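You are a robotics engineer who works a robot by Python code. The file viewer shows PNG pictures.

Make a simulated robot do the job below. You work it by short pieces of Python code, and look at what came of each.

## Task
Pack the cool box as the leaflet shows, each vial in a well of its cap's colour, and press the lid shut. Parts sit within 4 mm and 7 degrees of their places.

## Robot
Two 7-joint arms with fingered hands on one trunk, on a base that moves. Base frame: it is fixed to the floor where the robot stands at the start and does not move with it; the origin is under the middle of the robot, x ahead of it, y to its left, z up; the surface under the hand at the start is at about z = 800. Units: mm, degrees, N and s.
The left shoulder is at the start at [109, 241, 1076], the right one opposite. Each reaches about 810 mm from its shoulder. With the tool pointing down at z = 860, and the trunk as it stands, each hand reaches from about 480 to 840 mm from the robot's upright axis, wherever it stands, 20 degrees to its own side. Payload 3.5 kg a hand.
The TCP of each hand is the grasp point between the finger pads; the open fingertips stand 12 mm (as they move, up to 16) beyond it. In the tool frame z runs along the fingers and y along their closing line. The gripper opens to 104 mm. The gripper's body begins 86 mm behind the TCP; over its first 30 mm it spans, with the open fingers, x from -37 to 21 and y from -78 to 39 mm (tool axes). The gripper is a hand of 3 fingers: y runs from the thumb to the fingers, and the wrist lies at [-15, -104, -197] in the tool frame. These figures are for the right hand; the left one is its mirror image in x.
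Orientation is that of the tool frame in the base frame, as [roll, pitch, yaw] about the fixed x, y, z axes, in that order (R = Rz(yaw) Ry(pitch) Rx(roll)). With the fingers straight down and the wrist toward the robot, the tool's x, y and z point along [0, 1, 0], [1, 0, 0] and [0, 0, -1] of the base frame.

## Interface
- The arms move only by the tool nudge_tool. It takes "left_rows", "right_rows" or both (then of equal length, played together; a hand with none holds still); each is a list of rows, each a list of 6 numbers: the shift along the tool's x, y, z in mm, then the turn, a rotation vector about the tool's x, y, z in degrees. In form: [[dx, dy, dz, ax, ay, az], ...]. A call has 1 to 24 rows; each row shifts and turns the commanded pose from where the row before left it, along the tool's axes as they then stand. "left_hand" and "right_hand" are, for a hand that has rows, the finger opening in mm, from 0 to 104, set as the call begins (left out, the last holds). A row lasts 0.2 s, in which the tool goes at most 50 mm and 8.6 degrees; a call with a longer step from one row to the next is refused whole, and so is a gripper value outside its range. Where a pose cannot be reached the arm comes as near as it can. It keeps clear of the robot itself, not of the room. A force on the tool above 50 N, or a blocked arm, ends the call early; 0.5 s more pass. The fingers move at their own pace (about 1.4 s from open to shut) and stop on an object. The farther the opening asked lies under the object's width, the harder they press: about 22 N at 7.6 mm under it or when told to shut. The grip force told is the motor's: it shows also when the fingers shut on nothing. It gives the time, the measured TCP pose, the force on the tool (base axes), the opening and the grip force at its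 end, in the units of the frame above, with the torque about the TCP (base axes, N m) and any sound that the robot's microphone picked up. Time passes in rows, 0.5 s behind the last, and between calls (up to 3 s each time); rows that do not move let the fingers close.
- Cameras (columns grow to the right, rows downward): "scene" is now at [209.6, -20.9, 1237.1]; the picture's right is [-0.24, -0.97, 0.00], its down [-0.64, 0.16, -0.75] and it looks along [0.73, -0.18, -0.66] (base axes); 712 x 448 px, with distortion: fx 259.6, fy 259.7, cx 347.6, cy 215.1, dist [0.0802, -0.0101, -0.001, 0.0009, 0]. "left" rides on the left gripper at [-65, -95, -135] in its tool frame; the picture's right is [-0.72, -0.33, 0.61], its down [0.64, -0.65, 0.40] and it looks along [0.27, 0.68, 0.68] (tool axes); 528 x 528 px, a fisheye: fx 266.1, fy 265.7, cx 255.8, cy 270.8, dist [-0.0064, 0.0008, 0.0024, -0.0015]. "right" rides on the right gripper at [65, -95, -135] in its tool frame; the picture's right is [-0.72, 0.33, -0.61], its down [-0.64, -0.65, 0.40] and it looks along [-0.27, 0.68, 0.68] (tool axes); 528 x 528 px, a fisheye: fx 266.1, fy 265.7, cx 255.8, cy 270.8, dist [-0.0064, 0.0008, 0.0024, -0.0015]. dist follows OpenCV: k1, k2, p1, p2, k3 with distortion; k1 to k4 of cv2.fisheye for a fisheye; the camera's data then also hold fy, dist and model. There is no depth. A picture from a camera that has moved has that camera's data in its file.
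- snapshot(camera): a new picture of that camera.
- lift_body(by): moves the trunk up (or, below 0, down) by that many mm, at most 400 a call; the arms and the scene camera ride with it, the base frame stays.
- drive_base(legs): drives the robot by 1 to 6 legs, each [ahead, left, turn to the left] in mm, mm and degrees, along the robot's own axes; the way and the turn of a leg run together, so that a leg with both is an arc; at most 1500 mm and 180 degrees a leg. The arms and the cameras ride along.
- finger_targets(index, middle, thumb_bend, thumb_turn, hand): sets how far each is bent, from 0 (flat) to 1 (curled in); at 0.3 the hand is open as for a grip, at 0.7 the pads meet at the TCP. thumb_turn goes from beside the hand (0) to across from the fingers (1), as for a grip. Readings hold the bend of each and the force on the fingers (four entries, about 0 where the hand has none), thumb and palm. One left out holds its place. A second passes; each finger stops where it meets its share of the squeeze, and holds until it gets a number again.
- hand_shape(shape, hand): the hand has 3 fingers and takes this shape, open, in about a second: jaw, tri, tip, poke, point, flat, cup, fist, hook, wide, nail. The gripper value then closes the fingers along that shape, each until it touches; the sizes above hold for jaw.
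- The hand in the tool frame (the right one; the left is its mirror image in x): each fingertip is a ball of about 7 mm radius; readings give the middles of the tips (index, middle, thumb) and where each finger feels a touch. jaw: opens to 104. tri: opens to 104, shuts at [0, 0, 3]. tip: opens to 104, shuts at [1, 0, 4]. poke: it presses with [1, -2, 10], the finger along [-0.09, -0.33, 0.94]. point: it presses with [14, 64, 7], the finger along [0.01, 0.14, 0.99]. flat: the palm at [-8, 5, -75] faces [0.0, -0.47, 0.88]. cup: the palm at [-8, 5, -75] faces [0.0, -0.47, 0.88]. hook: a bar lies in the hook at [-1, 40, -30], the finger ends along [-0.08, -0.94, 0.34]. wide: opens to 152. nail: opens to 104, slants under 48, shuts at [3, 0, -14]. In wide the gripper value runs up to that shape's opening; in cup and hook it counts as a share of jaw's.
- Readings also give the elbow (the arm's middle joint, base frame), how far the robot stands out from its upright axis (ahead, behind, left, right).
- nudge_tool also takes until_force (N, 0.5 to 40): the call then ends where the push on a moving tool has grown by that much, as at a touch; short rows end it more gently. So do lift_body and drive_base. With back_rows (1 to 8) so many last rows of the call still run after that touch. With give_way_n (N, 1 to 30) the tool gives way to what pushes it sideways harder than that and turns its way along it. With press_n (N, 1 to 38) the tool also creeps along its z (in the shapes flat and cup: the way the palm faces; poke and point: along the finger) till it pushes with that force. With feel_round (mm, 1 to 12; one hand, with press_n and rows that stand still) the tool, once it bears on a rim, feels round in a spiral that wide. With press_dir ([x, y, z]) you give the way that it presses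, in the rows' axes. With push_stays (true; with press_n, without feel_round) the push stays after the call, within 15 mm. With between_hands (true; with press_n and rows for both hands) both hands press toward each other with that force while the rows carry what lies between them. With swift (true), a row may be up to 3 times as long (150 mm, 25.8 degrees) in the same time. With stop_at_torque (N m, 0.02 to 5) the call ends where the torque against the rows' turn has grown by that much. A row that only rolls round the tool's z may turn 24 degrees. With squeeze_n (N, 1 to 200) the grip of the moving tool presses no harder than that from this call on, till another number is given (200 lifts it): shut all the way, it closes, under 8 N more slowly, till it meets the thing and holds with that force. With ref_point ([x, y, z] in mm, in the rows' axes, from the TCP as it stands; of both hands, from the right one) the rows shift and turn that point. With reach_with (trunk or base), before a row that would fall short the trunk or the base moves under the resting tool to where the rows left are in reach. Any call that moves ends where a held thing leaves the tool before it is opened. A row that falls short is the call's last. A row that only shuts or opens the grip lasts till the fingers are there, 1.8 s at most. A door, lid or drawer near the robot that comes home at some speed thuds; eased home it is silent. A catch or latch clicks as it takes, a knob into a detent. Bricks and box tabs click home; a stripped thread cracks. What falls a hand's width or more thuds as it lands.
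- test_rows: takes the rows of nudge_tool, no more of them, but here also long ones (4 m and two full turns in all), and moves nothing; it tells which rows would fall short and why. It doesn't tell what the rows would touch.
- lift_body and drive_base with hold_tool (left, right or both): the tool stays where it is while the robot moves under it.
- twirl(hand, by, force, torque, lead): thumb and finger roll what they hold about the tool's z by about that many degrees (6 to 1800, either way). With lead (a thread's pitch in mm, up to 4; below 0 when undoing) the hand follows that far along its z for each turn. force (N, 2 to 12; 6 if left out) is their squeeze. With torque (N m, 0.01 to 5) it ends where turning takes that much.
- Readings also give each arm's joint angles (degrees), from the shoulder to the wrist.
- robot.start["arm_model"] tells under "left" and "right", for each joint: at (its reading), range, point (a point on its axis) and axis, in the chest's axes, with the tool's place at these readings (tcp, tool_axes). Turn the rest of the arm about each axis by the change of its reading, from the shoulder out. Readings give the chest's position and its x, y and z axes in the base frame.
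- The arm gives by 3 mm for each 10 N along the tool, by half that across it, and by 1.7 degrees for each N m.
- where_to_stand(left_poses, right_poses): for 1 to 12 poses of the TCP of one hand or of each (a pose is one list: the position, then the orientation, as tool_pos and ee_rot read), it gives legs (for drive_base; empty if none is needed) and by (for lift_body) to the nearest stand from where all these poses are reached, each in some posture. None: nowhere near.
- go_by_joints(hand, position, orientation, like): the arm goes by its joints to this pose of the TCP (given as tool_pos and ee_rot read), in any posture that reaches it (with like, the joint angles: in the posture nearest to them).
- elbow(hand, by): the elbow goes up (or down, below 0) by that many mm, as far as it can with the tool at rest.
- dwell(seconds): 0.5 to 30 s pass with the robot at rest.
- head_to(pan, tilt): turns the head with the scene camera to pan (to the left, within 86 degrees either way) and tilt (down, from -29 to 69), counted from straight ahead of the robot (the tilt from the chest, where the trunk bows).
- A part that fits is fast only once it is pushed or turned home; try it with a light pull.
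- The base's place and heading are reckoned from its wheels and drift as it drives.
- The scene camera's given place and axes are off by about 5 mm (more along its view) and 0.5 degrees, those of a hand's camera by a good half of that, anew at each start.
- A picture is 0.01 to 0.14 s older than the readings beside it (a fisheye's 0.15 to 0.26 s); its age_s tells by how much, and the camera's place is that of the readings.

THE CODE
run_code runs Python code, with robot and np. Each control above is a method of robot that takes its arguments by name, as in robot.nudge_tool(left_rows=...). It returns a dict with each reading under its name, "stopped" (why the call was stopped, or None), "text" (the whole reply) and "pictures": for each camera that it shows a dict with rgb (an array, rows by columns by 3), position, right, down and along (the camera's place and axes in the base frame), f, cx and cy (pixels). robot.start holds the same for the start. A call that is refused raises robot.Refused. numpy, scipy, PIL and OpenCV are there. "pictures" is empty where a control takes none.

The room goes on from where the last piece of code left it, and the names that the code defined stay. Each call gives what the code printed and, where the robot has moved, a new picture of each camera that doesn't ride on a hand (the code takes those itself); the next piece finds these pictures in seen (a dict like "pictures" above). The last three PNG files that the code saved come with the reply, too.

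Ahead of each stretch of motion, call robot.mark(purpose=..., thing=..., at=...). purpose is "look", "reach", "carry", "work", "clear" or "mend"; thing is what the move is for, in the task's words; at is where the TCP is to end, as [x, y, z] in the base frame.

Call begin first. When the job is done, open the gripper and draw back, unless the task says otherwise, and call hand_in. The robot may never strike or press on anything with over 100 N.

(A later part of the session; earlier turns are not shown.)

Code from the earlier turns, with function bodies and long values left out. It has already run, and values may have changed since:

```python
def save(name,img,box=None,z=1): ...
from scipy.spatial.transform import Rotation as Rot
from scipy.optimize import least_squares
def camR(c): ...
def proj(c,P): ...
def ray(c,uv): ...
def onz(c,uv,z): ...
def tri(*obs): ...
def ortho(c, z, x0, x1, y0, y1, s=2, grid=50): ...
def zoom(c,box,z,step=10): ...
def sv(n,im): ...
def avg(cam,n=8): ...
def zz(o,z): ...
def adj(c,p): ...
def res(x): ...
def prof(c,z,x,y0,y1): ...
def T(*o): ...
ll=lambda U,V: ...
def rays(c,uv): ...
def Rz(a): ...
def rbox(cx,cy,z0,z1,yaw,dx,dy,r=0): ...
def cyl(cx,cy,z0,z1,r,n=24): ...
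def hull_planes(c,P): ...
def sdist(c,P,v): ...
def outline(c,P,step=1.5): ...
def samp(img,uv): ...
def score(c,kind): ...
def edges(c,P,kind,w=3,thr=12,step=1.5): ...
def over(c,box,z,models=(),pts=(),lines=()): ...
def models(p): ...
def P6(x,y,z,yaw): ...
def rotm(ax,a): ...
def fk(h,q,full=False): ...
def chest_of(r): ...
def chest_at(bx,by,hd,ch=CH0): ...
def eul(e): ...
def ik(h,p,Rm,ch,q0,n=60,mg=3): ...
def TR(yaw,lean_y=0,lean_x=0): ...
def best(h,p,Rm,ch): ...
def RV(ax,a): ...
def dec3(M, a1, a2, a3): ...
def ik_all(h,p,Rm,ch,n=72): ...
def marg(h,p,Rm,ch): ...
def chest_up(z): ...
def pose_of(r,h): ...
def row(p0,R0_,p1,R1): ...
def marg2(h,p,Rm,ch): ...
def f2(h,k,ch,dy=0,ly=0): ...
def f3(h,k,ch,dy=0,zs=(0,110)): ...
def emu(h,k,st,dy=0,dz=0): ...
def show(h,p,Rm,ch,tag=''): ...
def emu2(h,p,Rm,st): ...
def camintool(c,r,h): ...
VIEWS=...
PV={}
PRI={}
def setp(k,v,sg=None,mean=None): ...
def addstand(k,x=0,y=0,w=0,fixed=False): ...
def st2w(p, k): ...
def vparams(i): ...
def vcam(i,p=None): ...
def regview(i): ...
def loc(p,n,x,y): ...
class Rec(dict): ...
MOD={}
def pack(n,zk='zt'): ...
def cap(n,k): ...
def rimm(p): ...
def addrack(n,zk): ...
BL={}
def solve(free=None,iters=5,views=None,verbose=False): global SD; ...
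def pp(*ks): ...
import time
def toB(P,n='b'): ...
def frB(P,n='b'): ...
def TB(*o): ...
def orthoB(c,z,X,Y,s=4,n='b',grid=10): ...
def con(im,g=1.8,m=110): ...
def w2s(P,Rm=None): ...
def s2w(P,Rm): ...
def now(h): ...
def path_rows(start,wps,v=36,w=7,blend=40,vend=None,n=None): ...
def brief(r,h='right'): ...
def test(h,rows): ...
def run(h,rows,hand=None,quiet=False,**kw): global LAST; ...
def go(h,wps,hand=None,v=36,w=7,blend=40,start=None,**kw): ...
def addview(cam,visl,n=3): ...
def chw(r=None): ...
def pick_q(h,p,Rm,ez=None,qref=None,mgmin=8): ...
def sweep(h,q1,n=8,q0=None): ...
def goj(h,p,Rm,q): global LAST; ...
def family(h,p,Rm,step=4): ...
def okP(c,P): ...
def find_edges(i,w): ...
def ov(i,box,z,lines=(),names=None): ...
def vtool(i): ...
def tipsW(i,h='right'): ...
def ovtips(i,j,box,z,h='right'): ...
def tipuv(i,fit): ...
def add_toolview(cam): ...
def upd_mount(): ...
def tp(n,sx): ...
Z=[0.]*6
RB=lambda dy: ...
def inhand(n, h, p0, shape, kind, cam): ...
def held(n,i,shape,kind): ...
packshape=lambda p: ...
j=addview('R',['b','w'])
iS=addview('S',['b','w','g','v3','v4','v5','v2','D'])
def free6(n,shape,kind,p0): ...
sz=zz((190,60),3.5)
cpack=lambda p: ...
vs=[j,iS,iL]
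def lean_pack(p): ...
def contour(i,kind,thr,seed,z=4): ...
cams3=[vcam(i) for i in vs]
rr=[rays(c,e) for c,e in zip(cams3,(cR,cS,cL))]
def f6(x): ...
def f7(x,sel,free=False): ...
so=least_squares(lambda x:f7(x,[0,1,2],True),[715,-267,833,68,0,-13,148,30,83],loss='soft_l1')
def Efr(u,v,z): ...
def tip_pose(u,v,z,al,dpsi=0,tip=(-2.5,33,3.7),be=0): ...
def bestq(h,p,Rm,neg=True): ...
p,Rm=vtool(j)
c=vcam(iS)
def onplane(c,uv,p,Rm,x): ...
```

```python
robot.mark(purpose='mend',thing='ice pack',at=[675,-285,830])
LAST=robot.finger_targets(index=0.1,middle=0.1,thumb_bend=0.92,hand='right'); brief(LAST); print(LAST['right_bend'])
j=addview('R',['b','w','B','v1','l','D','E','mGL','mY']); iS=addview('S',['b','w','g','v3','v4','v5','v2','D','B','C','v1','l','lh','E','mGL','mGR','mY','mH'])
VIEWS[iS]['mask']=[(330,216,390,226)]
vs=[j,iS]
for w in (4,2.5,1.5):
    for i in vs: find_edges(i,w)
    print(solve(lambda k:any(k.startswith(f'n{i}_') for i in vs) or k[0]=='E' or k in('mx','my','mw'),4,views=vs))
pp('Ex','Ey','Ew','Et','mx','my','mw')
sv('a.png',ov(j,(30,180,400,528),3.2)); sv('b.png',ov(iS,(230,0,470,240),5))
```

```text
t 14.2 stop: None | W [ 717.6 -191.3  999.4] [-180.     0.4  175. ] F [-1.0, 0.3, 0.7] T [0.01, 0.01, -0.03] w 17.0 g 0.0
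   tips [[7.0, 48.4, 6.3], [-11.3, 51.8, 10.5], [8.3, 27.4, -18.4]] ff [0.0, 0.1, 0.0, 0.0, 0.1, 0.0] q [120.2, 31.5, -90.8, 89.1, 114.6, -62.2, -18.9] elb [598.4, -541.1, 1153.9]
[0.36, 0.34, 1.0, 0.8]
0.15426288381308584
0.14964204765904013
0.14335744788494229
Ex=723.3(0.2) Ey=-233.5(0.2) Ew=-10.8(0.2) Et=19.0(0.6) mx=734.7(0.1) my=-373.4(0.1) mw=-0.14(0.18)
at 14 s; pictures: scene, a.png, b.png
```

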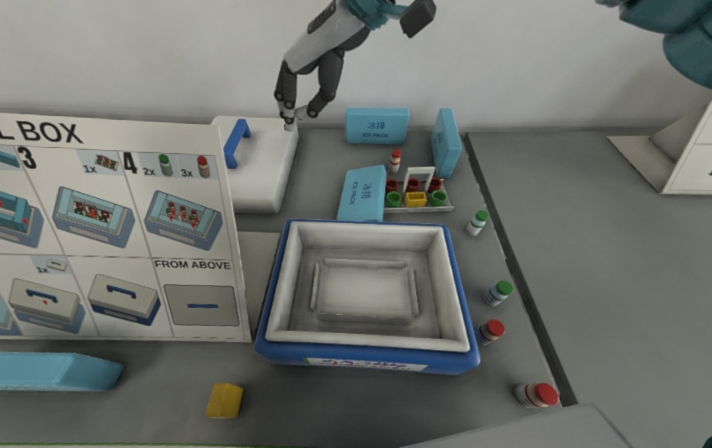

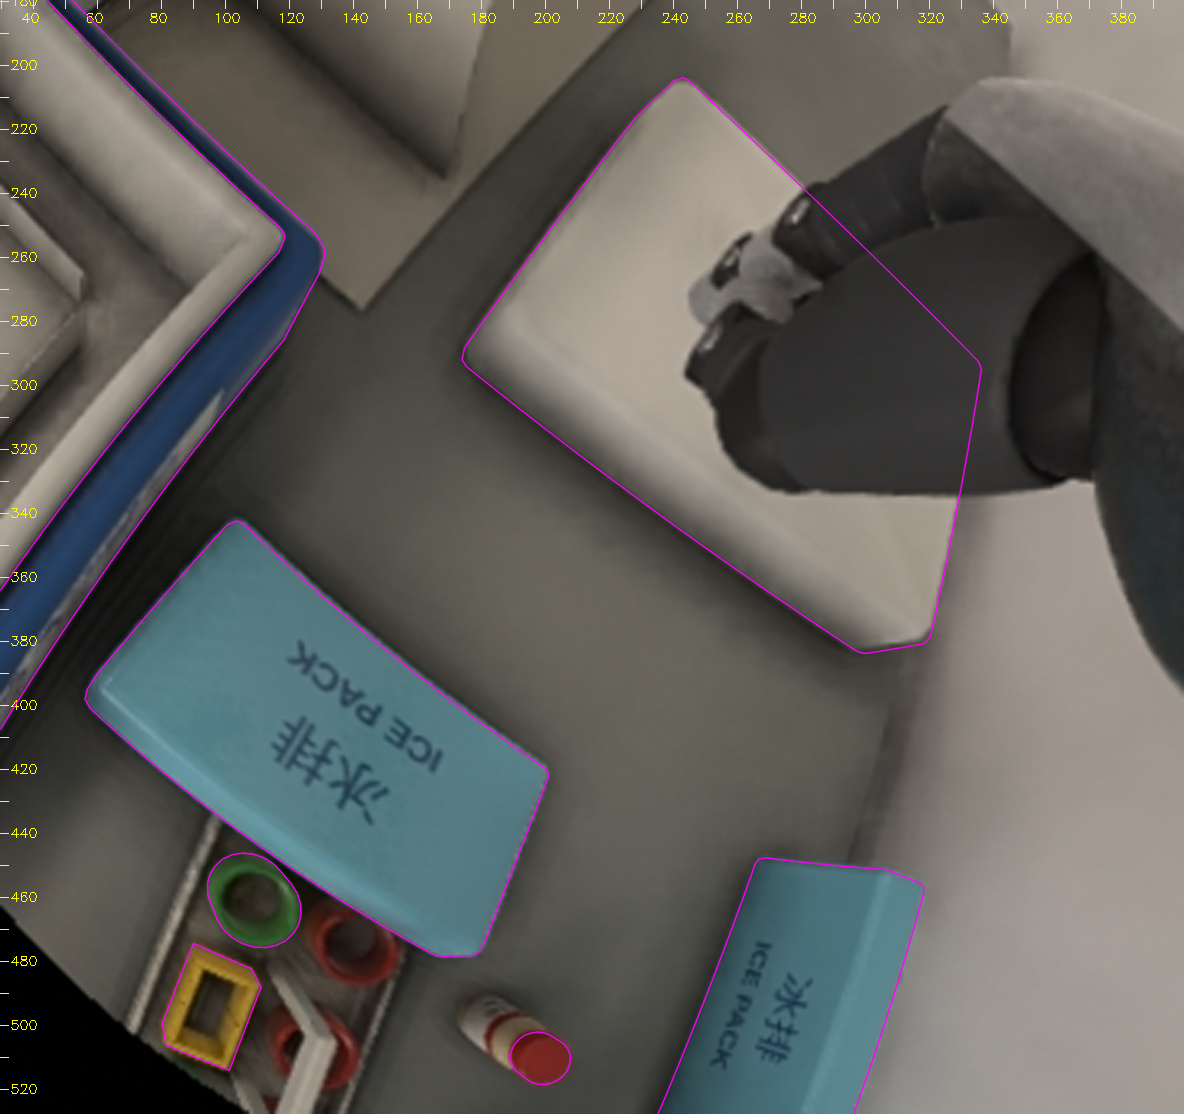

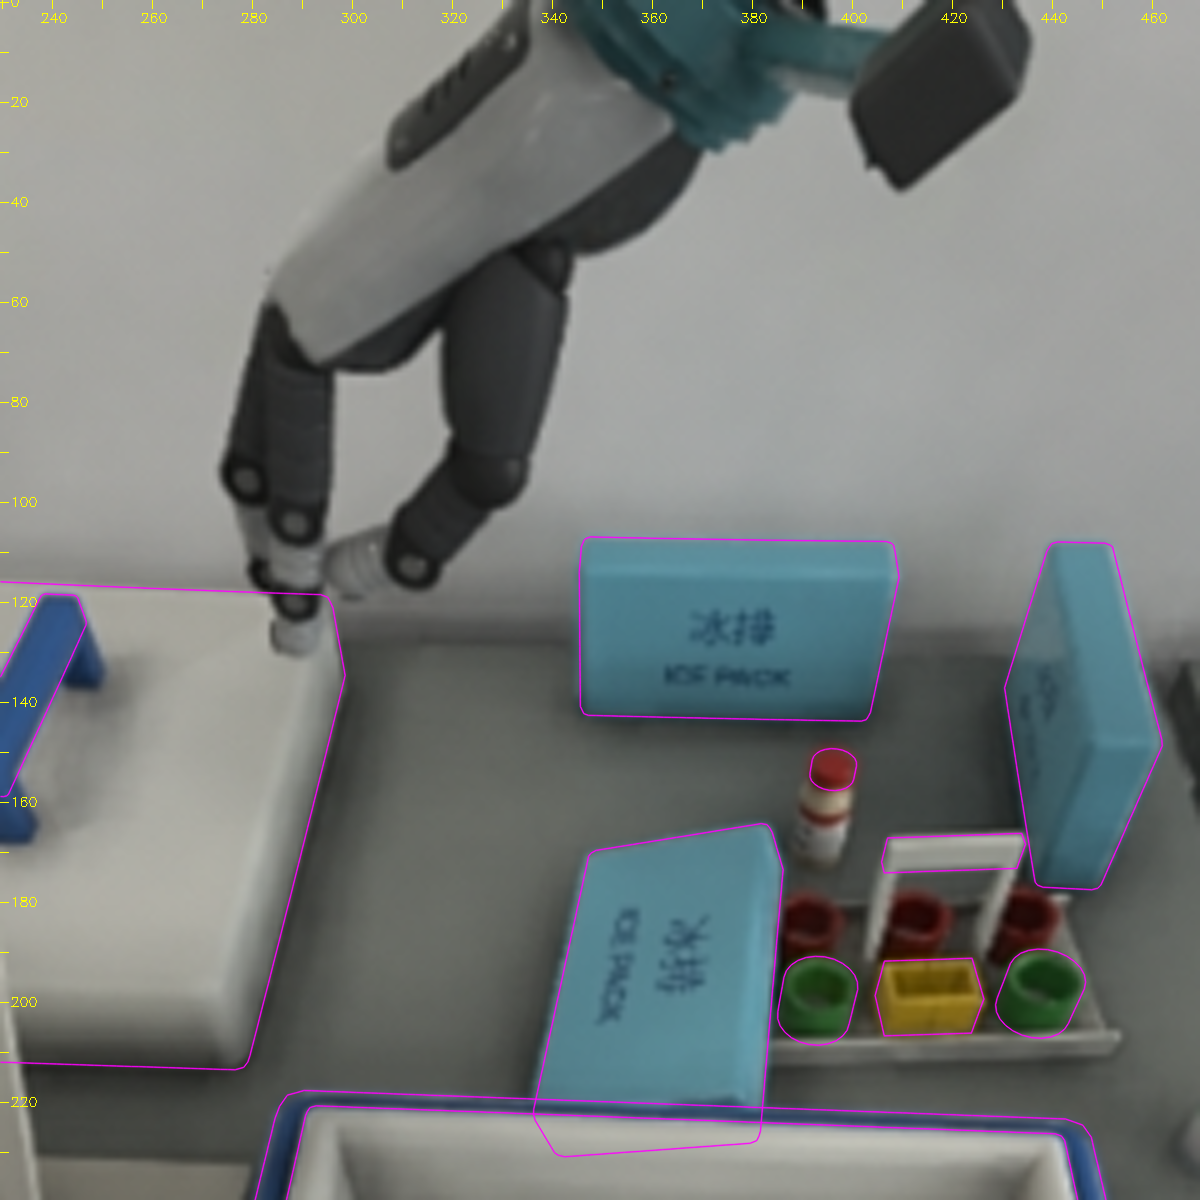

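```python
p,Rm=vtool(j); c=vcam(iS); s5=zz((230,0),5)
print('thumb',[onplane(c,s5(*u),p,Rm,x) for u,x in (((500,470),2),((413,566),6),((350,570),8.3))],'cam corners',[onplane(c,s5(*u),p,Rm,70) for u in ((902,190),(850,110),(1030,60))])
LAST=robot.finger_targets(index=0.03,middle=0.03,thumb_bend=0.8,hand='right'); brief(LAST); print(LAST['right_bend'])
S_=avg('scene',2); sv('b.png',zoom(S_,(200,0,440,170),5))
```

```text
thumb [array([  2. , -18.5, -44.3]), array([  6. ,   7.7, -18.2]), array([  8.3,  25.5, -17.7])] cam corners [array([  70. , -102.9, -132.4]), array([  70. ,  -91.5, -144. ]), array([  70. , -120.3, -150.5])]
t 15.5 stop: None | W [ 717.7 -191.4  999.5] [-180.     0.4  175. ] F [0.5, 0.2, -0.3] T [0.01, 0.0, -0.02] w 55.2 g 0.0
   tips [[8.6, 74.8, -4.7], [-11.3, 101.9, -15.3], [-5.9, 6.9, -4.6]] ff [0.1, 0.1, 0.1, 0.0, 0.0, 0.1] q [120.2, 31.5, -90.8, 89.1, 114.6, -62.2, -19.0] elb [598.4, -541.1, 1153.9]
[0.17, 0.03, 0.89, 0.94]
at 16 s; pictures: scene, b.png
```

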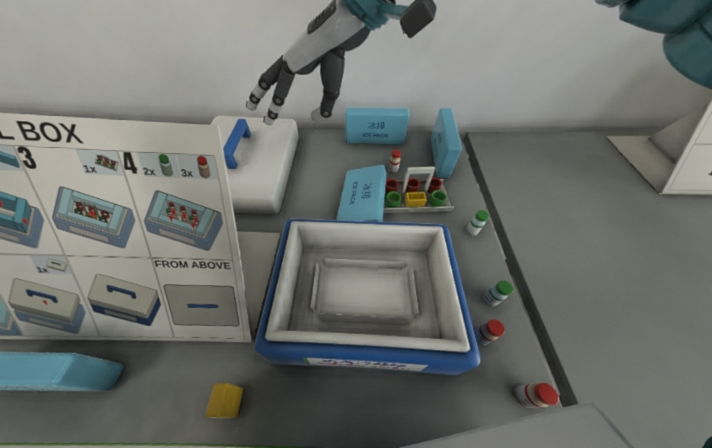

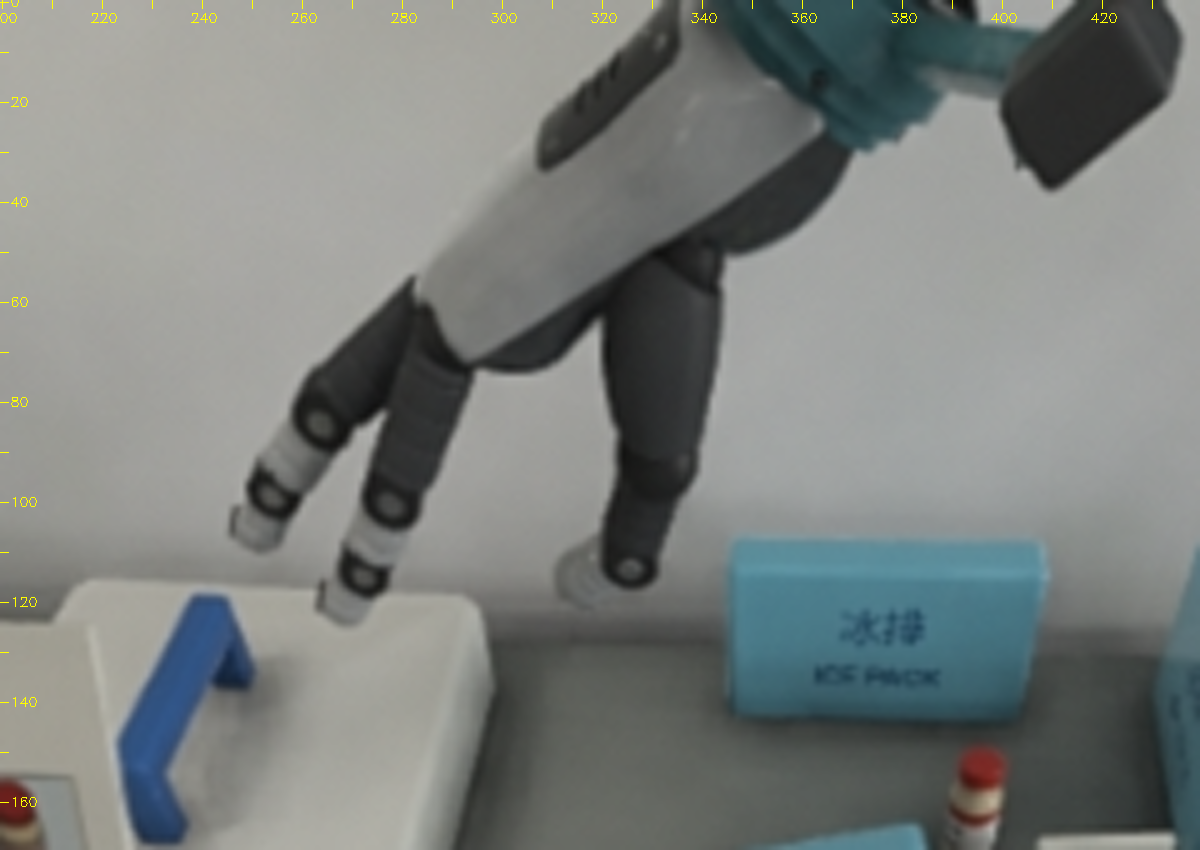

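```python
def th_pose(u,v,z,al,be=7,tip=None):
    tip=np.array(LAST['right_fingertips'][2]) if tip is None else np.array(tip)
    Rm=Rz(PV['Ew'])@Rot.from_euler('xy',[al,be],degrees=True).as_matrix()@TR(180); return Efr(u,v,z)-Rm@tip,Rm
for a in ((-35,-92,75,22),(-35,-92,13,22),(-35,-66,13,22),(-35,-10,70,12)):
    p,Rm=th_pose(*a); b=bestq('right',p,Rm); print(np.round(p),np.round(b[0]),int(b[1]),np.round(b[2]),'cam',np.round(p+Rm@[65,-95,-135]),'wrist',np.round(p+Rm@[-15,-104,-197]))
    if a[2]==13 and a[1]==-66: family('right',p,Rm,3)
```

```text
[ 664. -321.  874.] [ 62.  67. -52. 116. 113. -46. -37.] 28 [ 474. -699.  999.] cam [ 586. -447.  971.] wrist [ 664. -494. 1015.]
[ 664. -321.  812.] [ 48.  62. -45. 112. 108. -46. -43.] 32 [ 463. -688.  957.] cam [ 586. -447.  909.] wrist [ 664. -494.  953.]
[ 669. -295.  812.] [ 55.  59. -53. 111. 106. -43. -39.] 33 [ 482. -677.  959.] cam [ 591. -421.  909.] wrist [ 669. -468.  953.]
    [  32.    5.   11.  111.   64. -105.  -45.] [ 434. -463.  801.] 10
    [  34.   -3.   17.  111.   57. -112.  -50.] [ 437. -424.  803.] 2
    [ 30.  20.  -1. 111.  75. -89. -39.] [ 436. -539.  815.] 25
    [ 31.  32. -11. 111.  82. -77. -37.] [ 443. -590.  841.] 33
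    [ 36.  44. -22. 111.  90. -64. -36.] [ 455. -633.  878.] 33
    [ 45.  54. -38. 111.  99. -51. -37.] [ 470. -663.  925.] 33
    [ 62.  62. -62. 111. 110. -39. -41.] [ 488. -681.  977.] 33
    [ 88.  64. -94. 111. 127. -27. -53.] [ 507. -683. 1032.] 33
    [ 112.   60. -125.  111.  158.  -19.  -78.] [ 527. -670. 1085.] 5
    [ -50.  132.   28.  111. -145.  -22. -127.] [ 550. -632. 1147.] 15
    [ -46.  139.   19.  111. -126.  -28. -142.] [ 561. -604. 1172.] 7
[ 680. -241.  870.] [ 90.  51. -79. 110. 100. -46. -16.] 34 [ 554. -634. 1031.] cam [ 607. -351.  989.] wrist [ 688. -388. 1038.]
at 16 s; pictures: none, as the robot has not moved
```

```python
st_=vtool(j)
p,Rm=th_pose(-35,-92,80,22)
go('right',[(p+[10,25,55],Rm),(p,Rm)],start=st_,v=30,blend=50); print(LAST['right_bend'])
j=addview('R',['b','w','E','l','mGL']); iS=addview('S',['b','w','g','v3','v4','v5','D','B','l','lh','E']); VIEWS[iS]['mask']=[(330,216,390,226)]
def relocate(vs,extra=lambda k:False,ws=(3,1.5)):
    for w in ws:
        for i in vs: find_edges(i,w)
        e=solve(lambda k:any(k.startswith(f'n{i}_') for i in vs) or extra(k),3,views=vs)
    return e
print(relocate([j,iS])); print(vtool(j)[0],p)
sv('a.png',ov(j,(0,100,400,528),2.6)); sv('b.png',ov(iS,(300,60,560,280),5))
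```

```text
9 rows: every row is in reach
t 17.8 stop: None | W [ 664.9 -320.2  877.6] [158.1  -6.8 169.3] F [0.2, 0.3, -0.8] T [0.0, -0.01, -0.02] w 83.0 g 0.1
   tips [[10.8, 95.3, -23.4], [-11.3, 101.9, -15.3], [-8.7, 0.8, -0.3]] ff [0.0, 0.0, 0.0, 0.0, 0.1, 0.0] q [92.9, 71.1, -87.5, 116.5, 125.8, -36.1, -44.2] elb [484.0, -705.7, 1049.2]
   > right joints allow a turn about the tool's z of: [10.0, -170.0]
[0.0, 0.03, 0.77, 0.93]
0.1524890483011675
[ 664.3 -319.6  879.6] [ 664.3 -320.7  878.8]
at 18 s; pictures: scene, a.png, b.png
```

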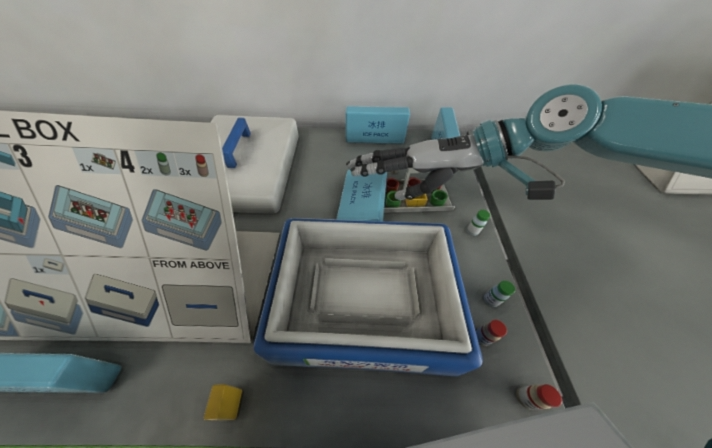

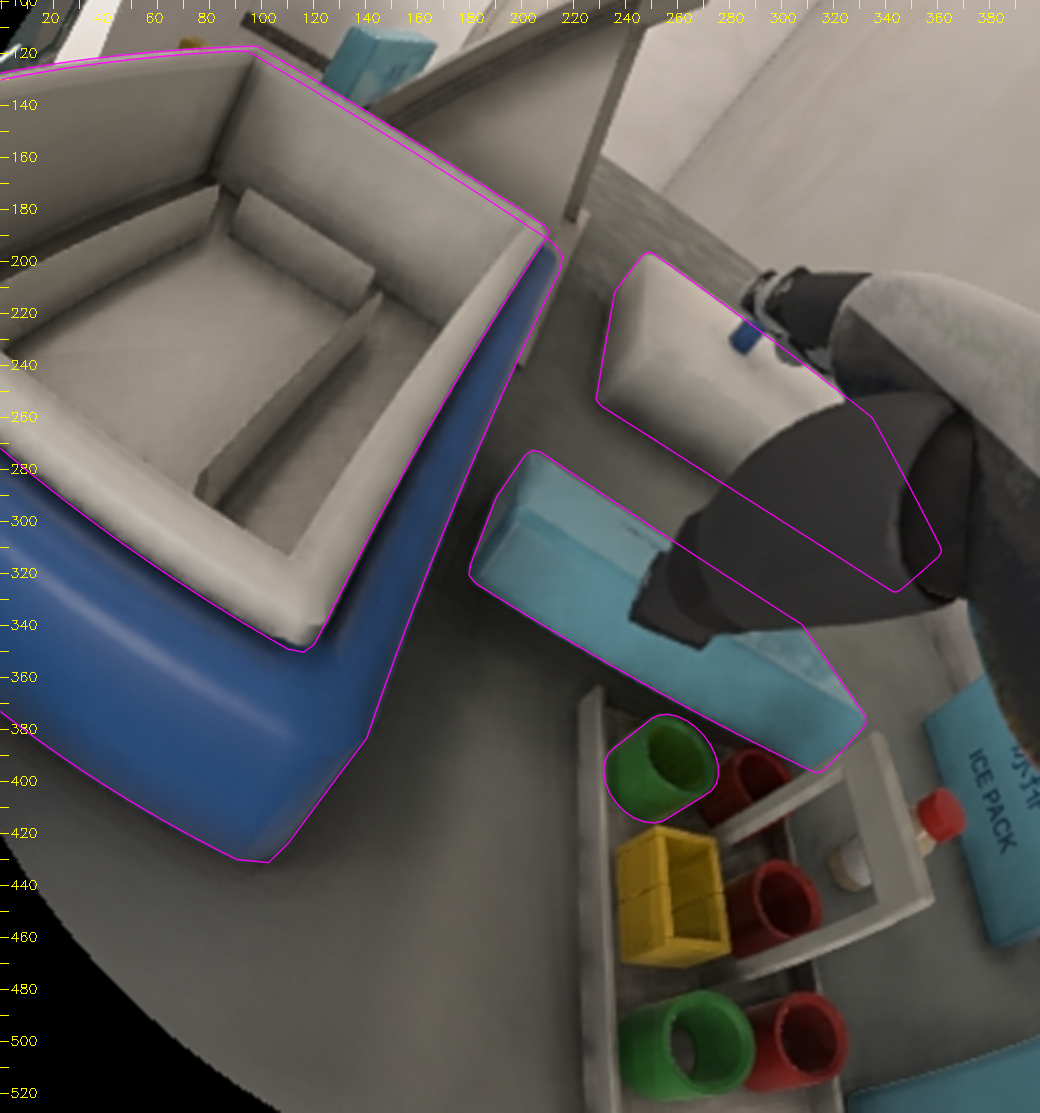

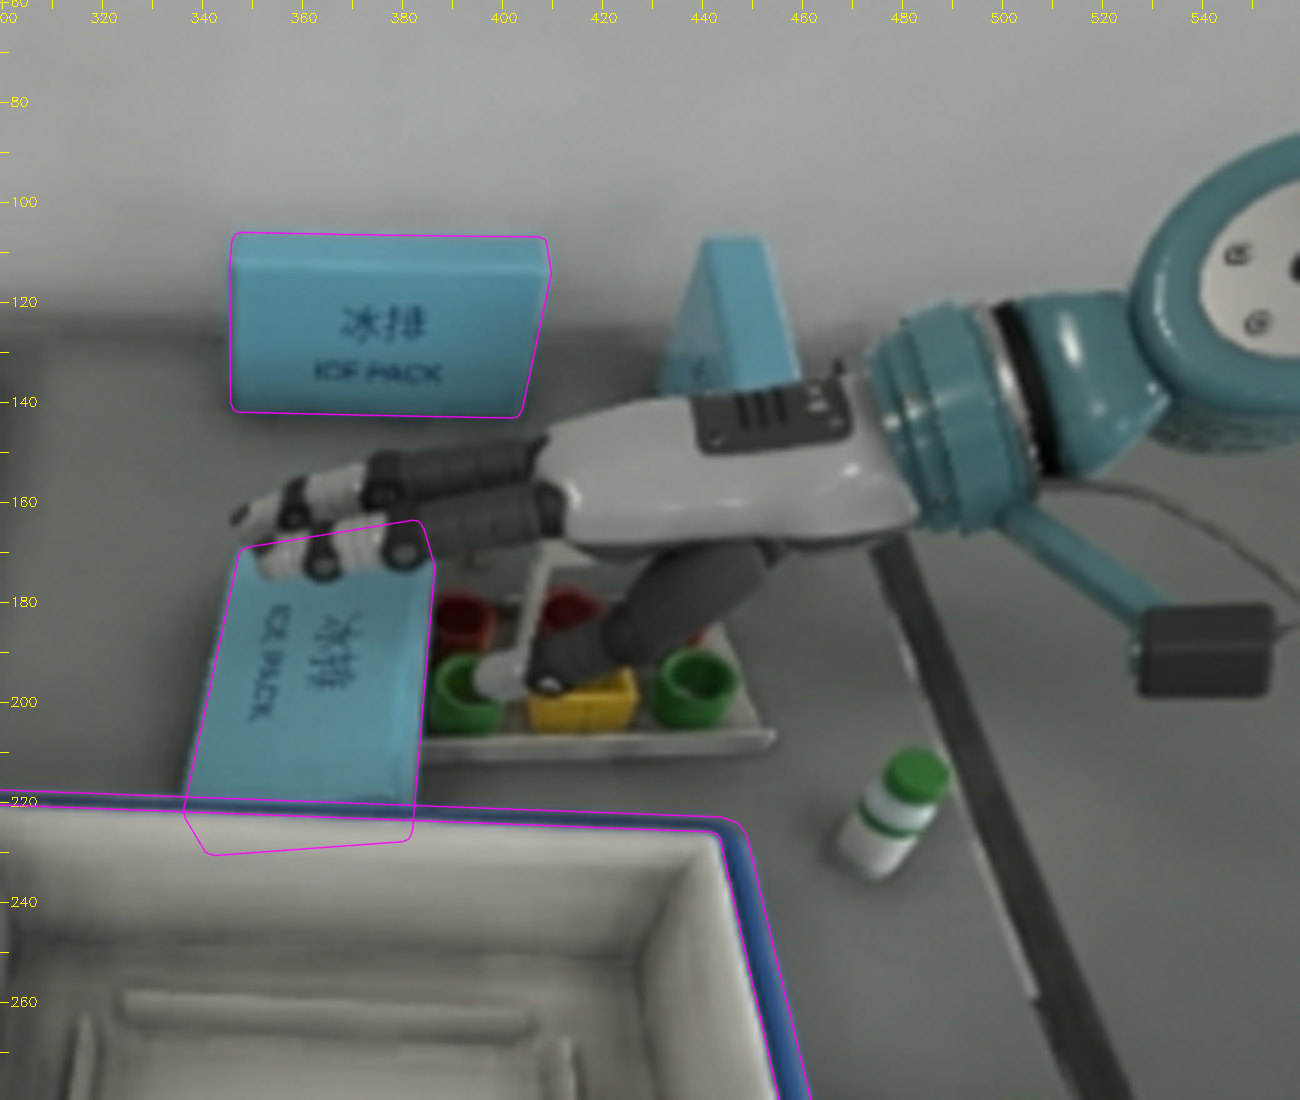

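```python
for i,v in enumerate(VIEWS):
    if 'E' in v['vis'] and v['r']['clock']<13.5:
        v['vis'].remove('E'); BL.pop((i,'E'),None)
for k in [k for k in BL if k[1] in('A2','hA')]: del BL[k]
VIEWS[j]['vis']+=['mGR','mY','B','v1']; find_edges(j,2)
t=time.time(); print(solve(iters=4),time.time()-t)
pp('zt','pL','pT','pH','pr','Ex','Ey','Ew','Et','bx','by','bw','wH','wX','wY','mx','my','R0','R1','R2','R3','R4','R5')
st_=vtool(j); print(st_[0])
go('right',[th_pose(-35,-92,16,22),th_pose(-35,-67,13,22)],start=st_,v=14,blend=8,until_force=4)
j=addview('R',['b','w','E','l','mGL','mY']); print(relocate([j]))
p,Rm=vtool(j); print(Rz(-PV['Ew'])@(p+Rm@LAST['right_fingertips'][2]-Efr(0,0,0)))
sv('a.png',ov(j,(60,150,400,500),3.4))
```

```text
0.13578549695303602 7.959890604019165
zt=802.1(0.7) pL=149.4(0.3) pT=30.1(0.1) pH=84.0(0.2) pr=4.55(0.21) Ex=723.9(0.4) Ey=-232.3(0.4) Ew=-10.5(0.1) Et=19.1(0.1) bx=520.6(0.3) by=-250.5(0.3) bw=-4.81(0.05) wH=88.4(0.3) wX=174.8(0.3) wY=241.8(0.4) mx=735.6(0.4) my=-373.2(0.4) R0=2.54(0.46) R1=0.59(0.37) R2=8.0(0.5) R3=0.02(0.04) R4=0.07(0.04) R5=-0.16(0.04)
[ 664.  -320.9  878.6]
8 rows: every row is in reach
t 21.6 stop: stopped in row 8 (right hand): the force on the tool changed by as much as was asked; the commanded pose now lies on the row's line, as far along as the tool got | W [ 665.8 -302.8  819.5] [158.1  -6.8 169.3] F [0.8, 1.4, 4.7] T [-0.04, 0.06, 0.0] w 97.4 g 2.3
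   tips [[11.3, 93.1, -20.4], [-11.3, 101.9, -15.3], [-4.8, -15.1, 4.8]] ff [0.0, 0.1, 0.0, 0.1, 4.6, 0.1] q [86.4, 65.9, -90.6, 112.8, 124.3, -29.3, -49.7] elb [498.7, -691.1, 1028.7]
   > right_touch: [-, -, [-1.5, -20.4, 13.4]]
   > right joints allow a turn about the tool's z of: [10.0, -160.0]
   > stopped in row 8 (right hand): the force on the tool changed by as much as was asked; the commanded pose now lies on the row's line, as far along as the tool got
0.23009112994326208
[-40.4 -90.8   7.2]
at 22 s; pictures: scene, a.png
```

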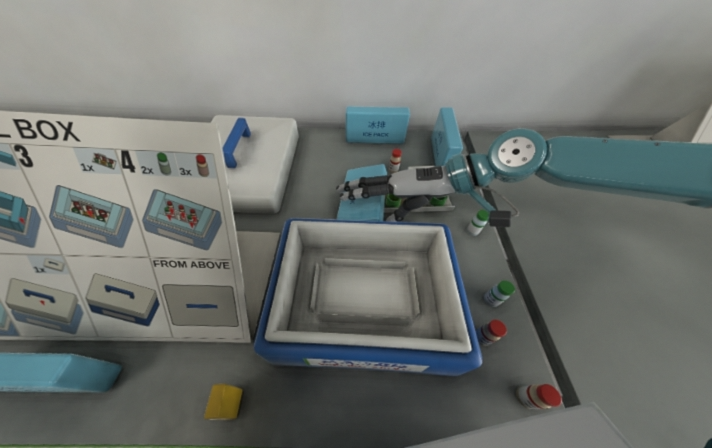

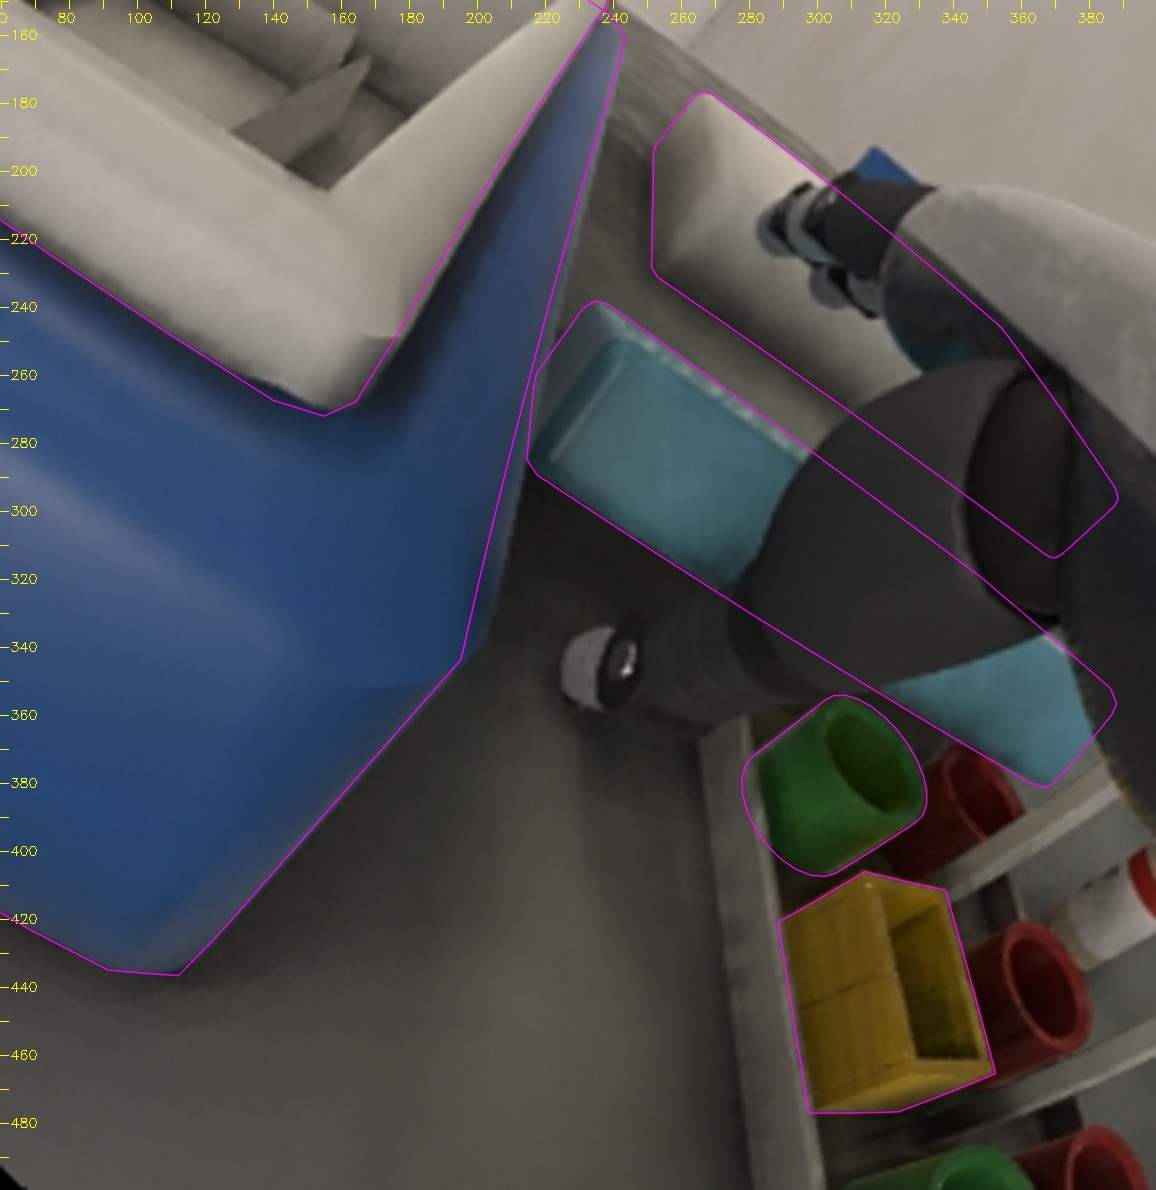

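```python
print(LAST['right_bend'],LAST['right_touch'])
tc=np.array([-1.5,-20.4,13.4])
ch=chest_of(LAST); P,Ro=fk('right',np.array(LAST['right_joint angles']))
for p_,R_ in (vtool(j),now('right'),(ch[1]@P+ch[0],ch[1]@Ro)): print(p_,p_+R_@tc,p_+R_@LAST['right_fingertips'][2])
print([round(float(PV[f'n{j}_{a}']),2) for a in range(6)])
iS=addview('S',['b','w','g','v3','v4','v5','D','B','l','lh']); relocate([iS]); iL=addview('L',['b','w','l','lh','B']); relocate([iL])
sv('a.png',np.hstack([ovtips(iS,j,(330,130,480,240),5),ovtips(iL,j,(420,260,528,370),5)]))
```

```text
[0.03, 0.03, 0.84, 1.0] [None, None, [-1.5, -20.4, 13.4]]
[ 666.3 -301.6  819.9] [ 662.9 -315.1  799.8] [ 667.6 -314.2  809.3]
[ 665.8 -302.8  819.5] [ 662.3 -316.3  799.4] [ 667.  -315.5  808.9]
[ 665.2 -301.7  819.5] [ 661.8 -315.2  799.4] [ 666.5 -314.4  808.9]
[0.2, -0.54, 0.07, -0.0, 0.02, 0.03]
at 22 s; pictures: a.png
```

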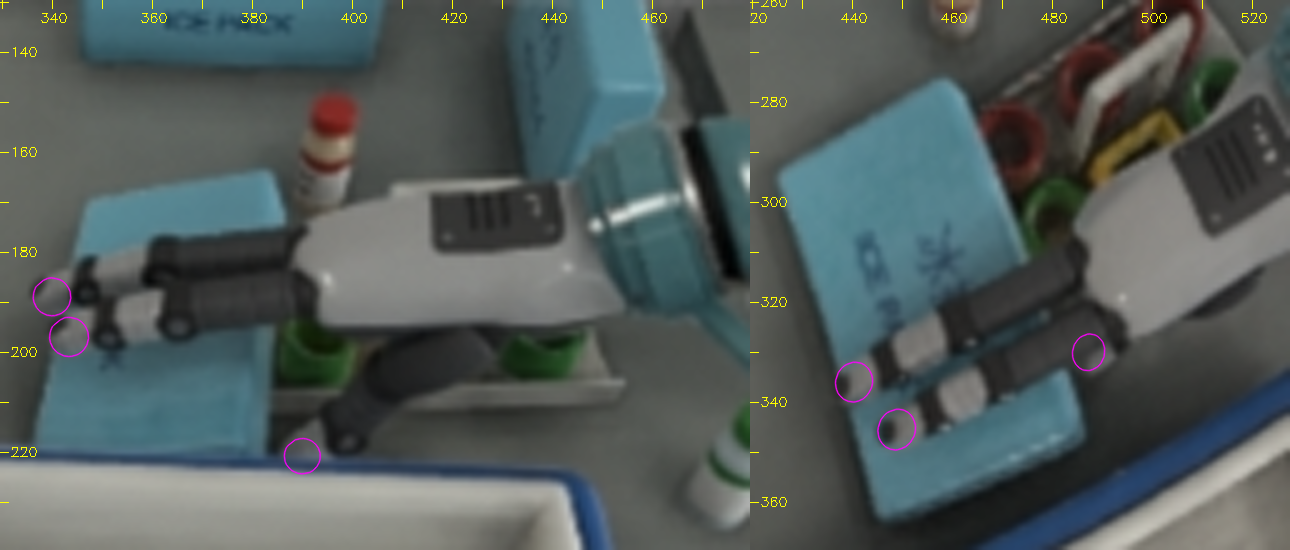

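```python
PRI['zt']=(799.7,.3)
print(solve(iters=4))
pp('zt','pL','pT','pH','pr','Ex','Ey','Ew','Et','bx','by','bw','wH','wX','wY','mx','my','R0','R1','R2','R3','R4','R5','S0','S1','S2','L0','L1','L2')
p,Rm=vtool(j)
run('right',[row(p,Rm,p+Rz(PV['Ew'])@[0,-6,5],Rm),Z,Z]); print(LAST['right_bend'])
p,Rm=now('right'); print(Rz(-PV['Ew'])@(p+Rm@LAST['right_fingertips'][2]-Efr(0,0,0)))
```

```text
0.13102253410737125
zt=800.0(0.3) pL=149.7(0.2) pT=30.0(0.1) pH=84.1(0.2) pr=4.46(0.20) Ex=724.6(0.4) Ey=-231.7(0.3) Ew=-10.5(0.1) Et=19.3(0.1) bx=520.9(0.3) by=-250.3(0.3) bw=-4.70(0.04) wH=88.7(0.3) wX=175.1(0.2) wY=242.3(0.3) mx=736.7(0.4) my=-372.8(0.3) R0=2.21(0.38) R1=1.50(0.27) R2=9.5(0.4) R3=-0.07(0.04) R4=0.11(0.04) R5=-0.11(0.04) S0=2.07(0.47) S1=1.26(0.45) S2=-1.40(0.59) L0=0.11(0.45) L1=3.17(0.37) L2=4.44(0.57)
t 22.5 stop: None | W [ 665.3 -307.8  822. ] [158.   -7.1 169.2] F [0.9, 0.4, 3.1] T [-0.07, -0.01, 0.0] w 103.3 g 0.8
   tips [[11.3, 93.1, -20.4], [-11.3, 101.9, -15.3], [-6.9, -21.4, 4.7]] ff [0.0, 0.0, 0.0, 0.0, 2.1, 0.0] q [86.1, 67.0, -89.9, 113.0, 125.2, -30.2, -50.4] elb [497.9, -696.2, 1031.3]
   > right_touch: [-, -, [-6.0, -25.9, 13.2]]
   > right joints allow a turn about the tool's z of: [10.0, -160.0]
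[0.03, 0.03, 0.8, 1.0]
[ -39.2 -103.7    8.9]
at 23 s; pictures: scene
```

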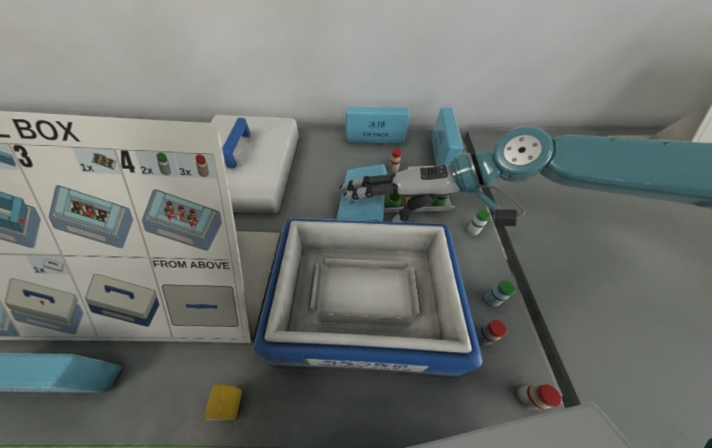

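```python
p,Rm=now('right')
run('right',[row(p,Rm,p+[0,0,7],Rm)]*2+[Z]*4); print(LAST['right_bend'])
j=addview('R',['b','w','E','l','mGL','mY']); iS=addview('S',['b','w','g','v3','v4','v5','D','B','l','lh']); relocate([j,iS])
p,Rm=vtool(j); print(Rz(-PV['Ew'])@(p+Rm@LAST['right_fingertips'][2]-Efr(0,0,0)))
sv('a.png',ovtips(iS,j,(330,130,480,240),8)); sv('b.png',ovtips(j,j,(180,200,400,420),5))
```

```text
t 23.8 stop: None | W [ 664.9 -307.8  834.4] [158.   -7.1 169.2] F [0.3, 0.8, -0.7] T [-0.02, 0.02, 0.0] w 105.0 g 0.0
   tips [[11.3, 93.1, -20.4], [-11.3, 101.9, -15.3], [-4.8, -22.8, 4.1]] ff [0.1, 0.1, 0.1, 0.0, 0.1, 0.0] q [87.5, 67.6, -89.4, 114.0, 124.7, -31.3, -48.2] elb [496.1, -695.8, 1032.9]
   > right joints allow a turn about the tool's z of: [10.0, -160.0]
[0.03, 0.03, 0.8, 1.0]
[ -41.6 -106.5   21.8]
at 24 s; pictures: scene, a.png, b.png
```

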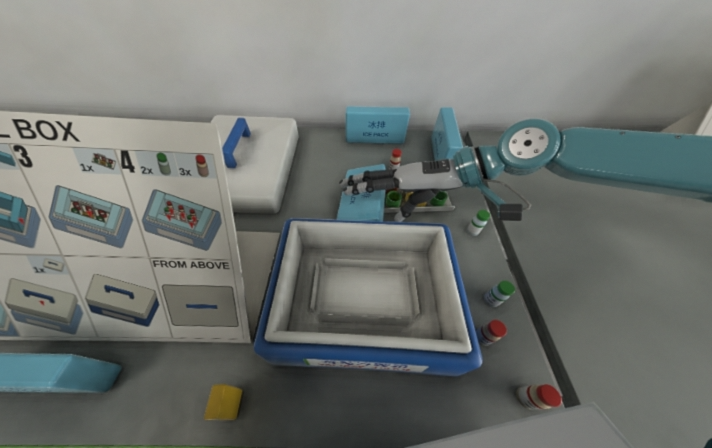

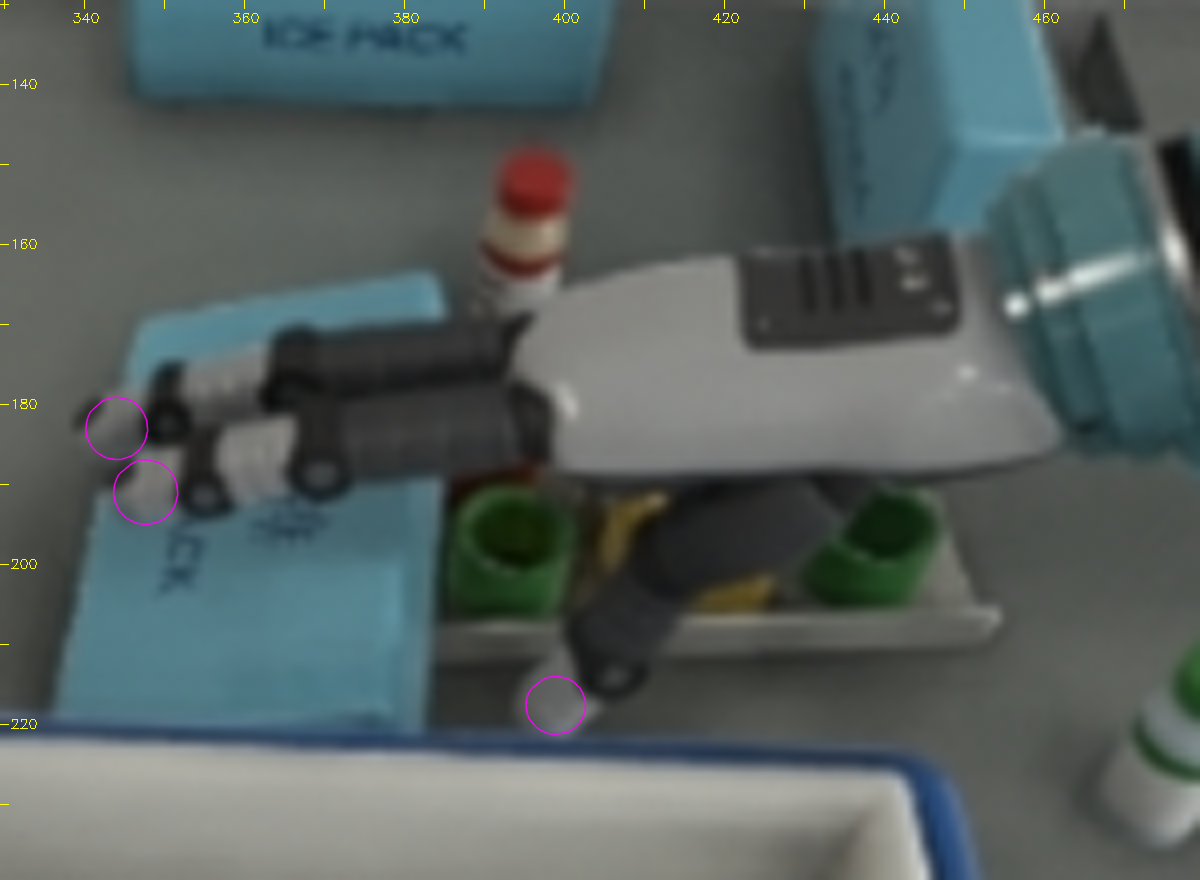

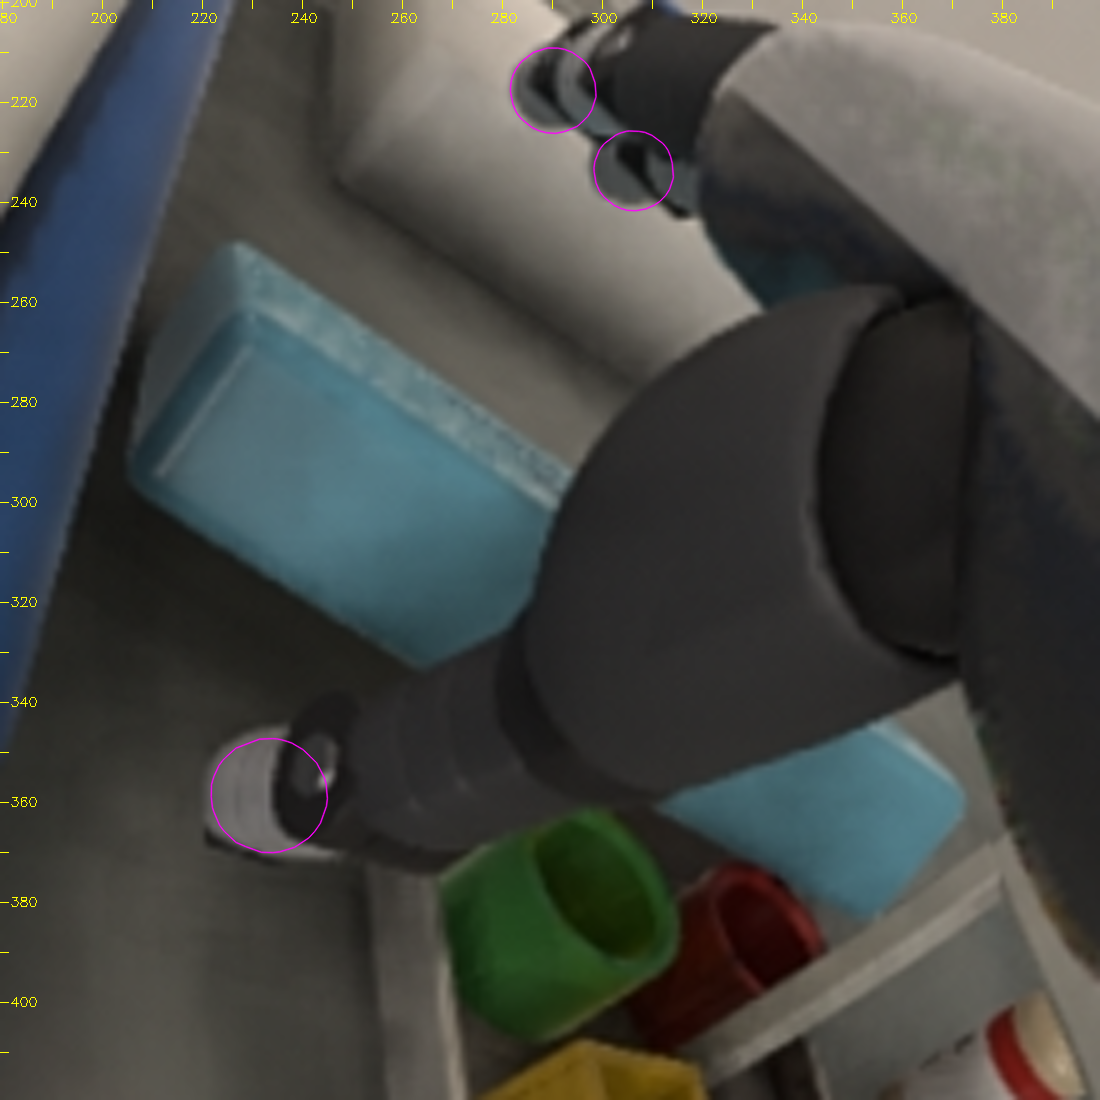

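```python
TT=[-4.8,-22.8,4.1]
def arc(th,al):
    f=(th-19.3)/70; h=66.5-8*f; n=-13-2.4*max(0,1-(th-19.3)/14); t=np.radians(th)
    return th_pose(-36,-h*np.cos(t)+n*np.sin(t)+4.5*np.radians(th-19.3),4.5+h*np.sin(t)+n*np.cos(t),al,tip=TT)
a0=th_pose(-36,-92,13,30,tip=TT); a1=th_pose(-36,-69,12.3,30,tip=TT)
for p,Rm in (a0,a1,arc(30,29),arc(55,13)): print(np.round(p),'cam',toB(p+Rm@[65,-95,-135]))
go('right',[a0,a1],start=vtool(j),v=8,w=3,blend=6,until_force=3.5)
j=addview('R',['b','w','l','mGL','mY','E']); relocate([j])
p,Rm=vtool(j); print(Rz(-PV['Ew'])@(p+Rm@LAST['right_fingertips'][2]-Efr(0,0,0)))
sv('b.png',ov(j,(160,180,420,440),4.5))
```

```text
[ 673. -298.  828.] cam [  84.4 -178.2  905.2]
[ 677. -275.  828.] cam [  86.7 -155.3  904.5]
[ 678. -268.  840.] cam [  87.8 -147.3  919.9]
[ 682. -247.  858.] cam [  96.5 -100.2  975. ]
8 rows: every row is in reach
t 26.1 stop: None | W [ 676.6 -273.   829.9] [149.7  -7.  169.7] F [-0.4, 0.0, -0.1] T [-0.02, 0.01, -0.01] w 106.8 g 0.0
   tips [[11.3, 93.1, -20.4], [-11.3, 101.9, -15.3], [-3.3, -24.3, 6.0]] ff [0.1, 0.0, 0.0, 0.1, 0.0, 0.1] q [78.2, 62.7, -83.0, 110.0, 134.2, -26.2, -60.9] elb [506.1, -681.7, 1006.4]
   > right joints allow a turn about the tool's z of: [10.0, -160.0]
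[-38.1 -65.8  11.1]
at 26 s; pictures: scene, b.png
```

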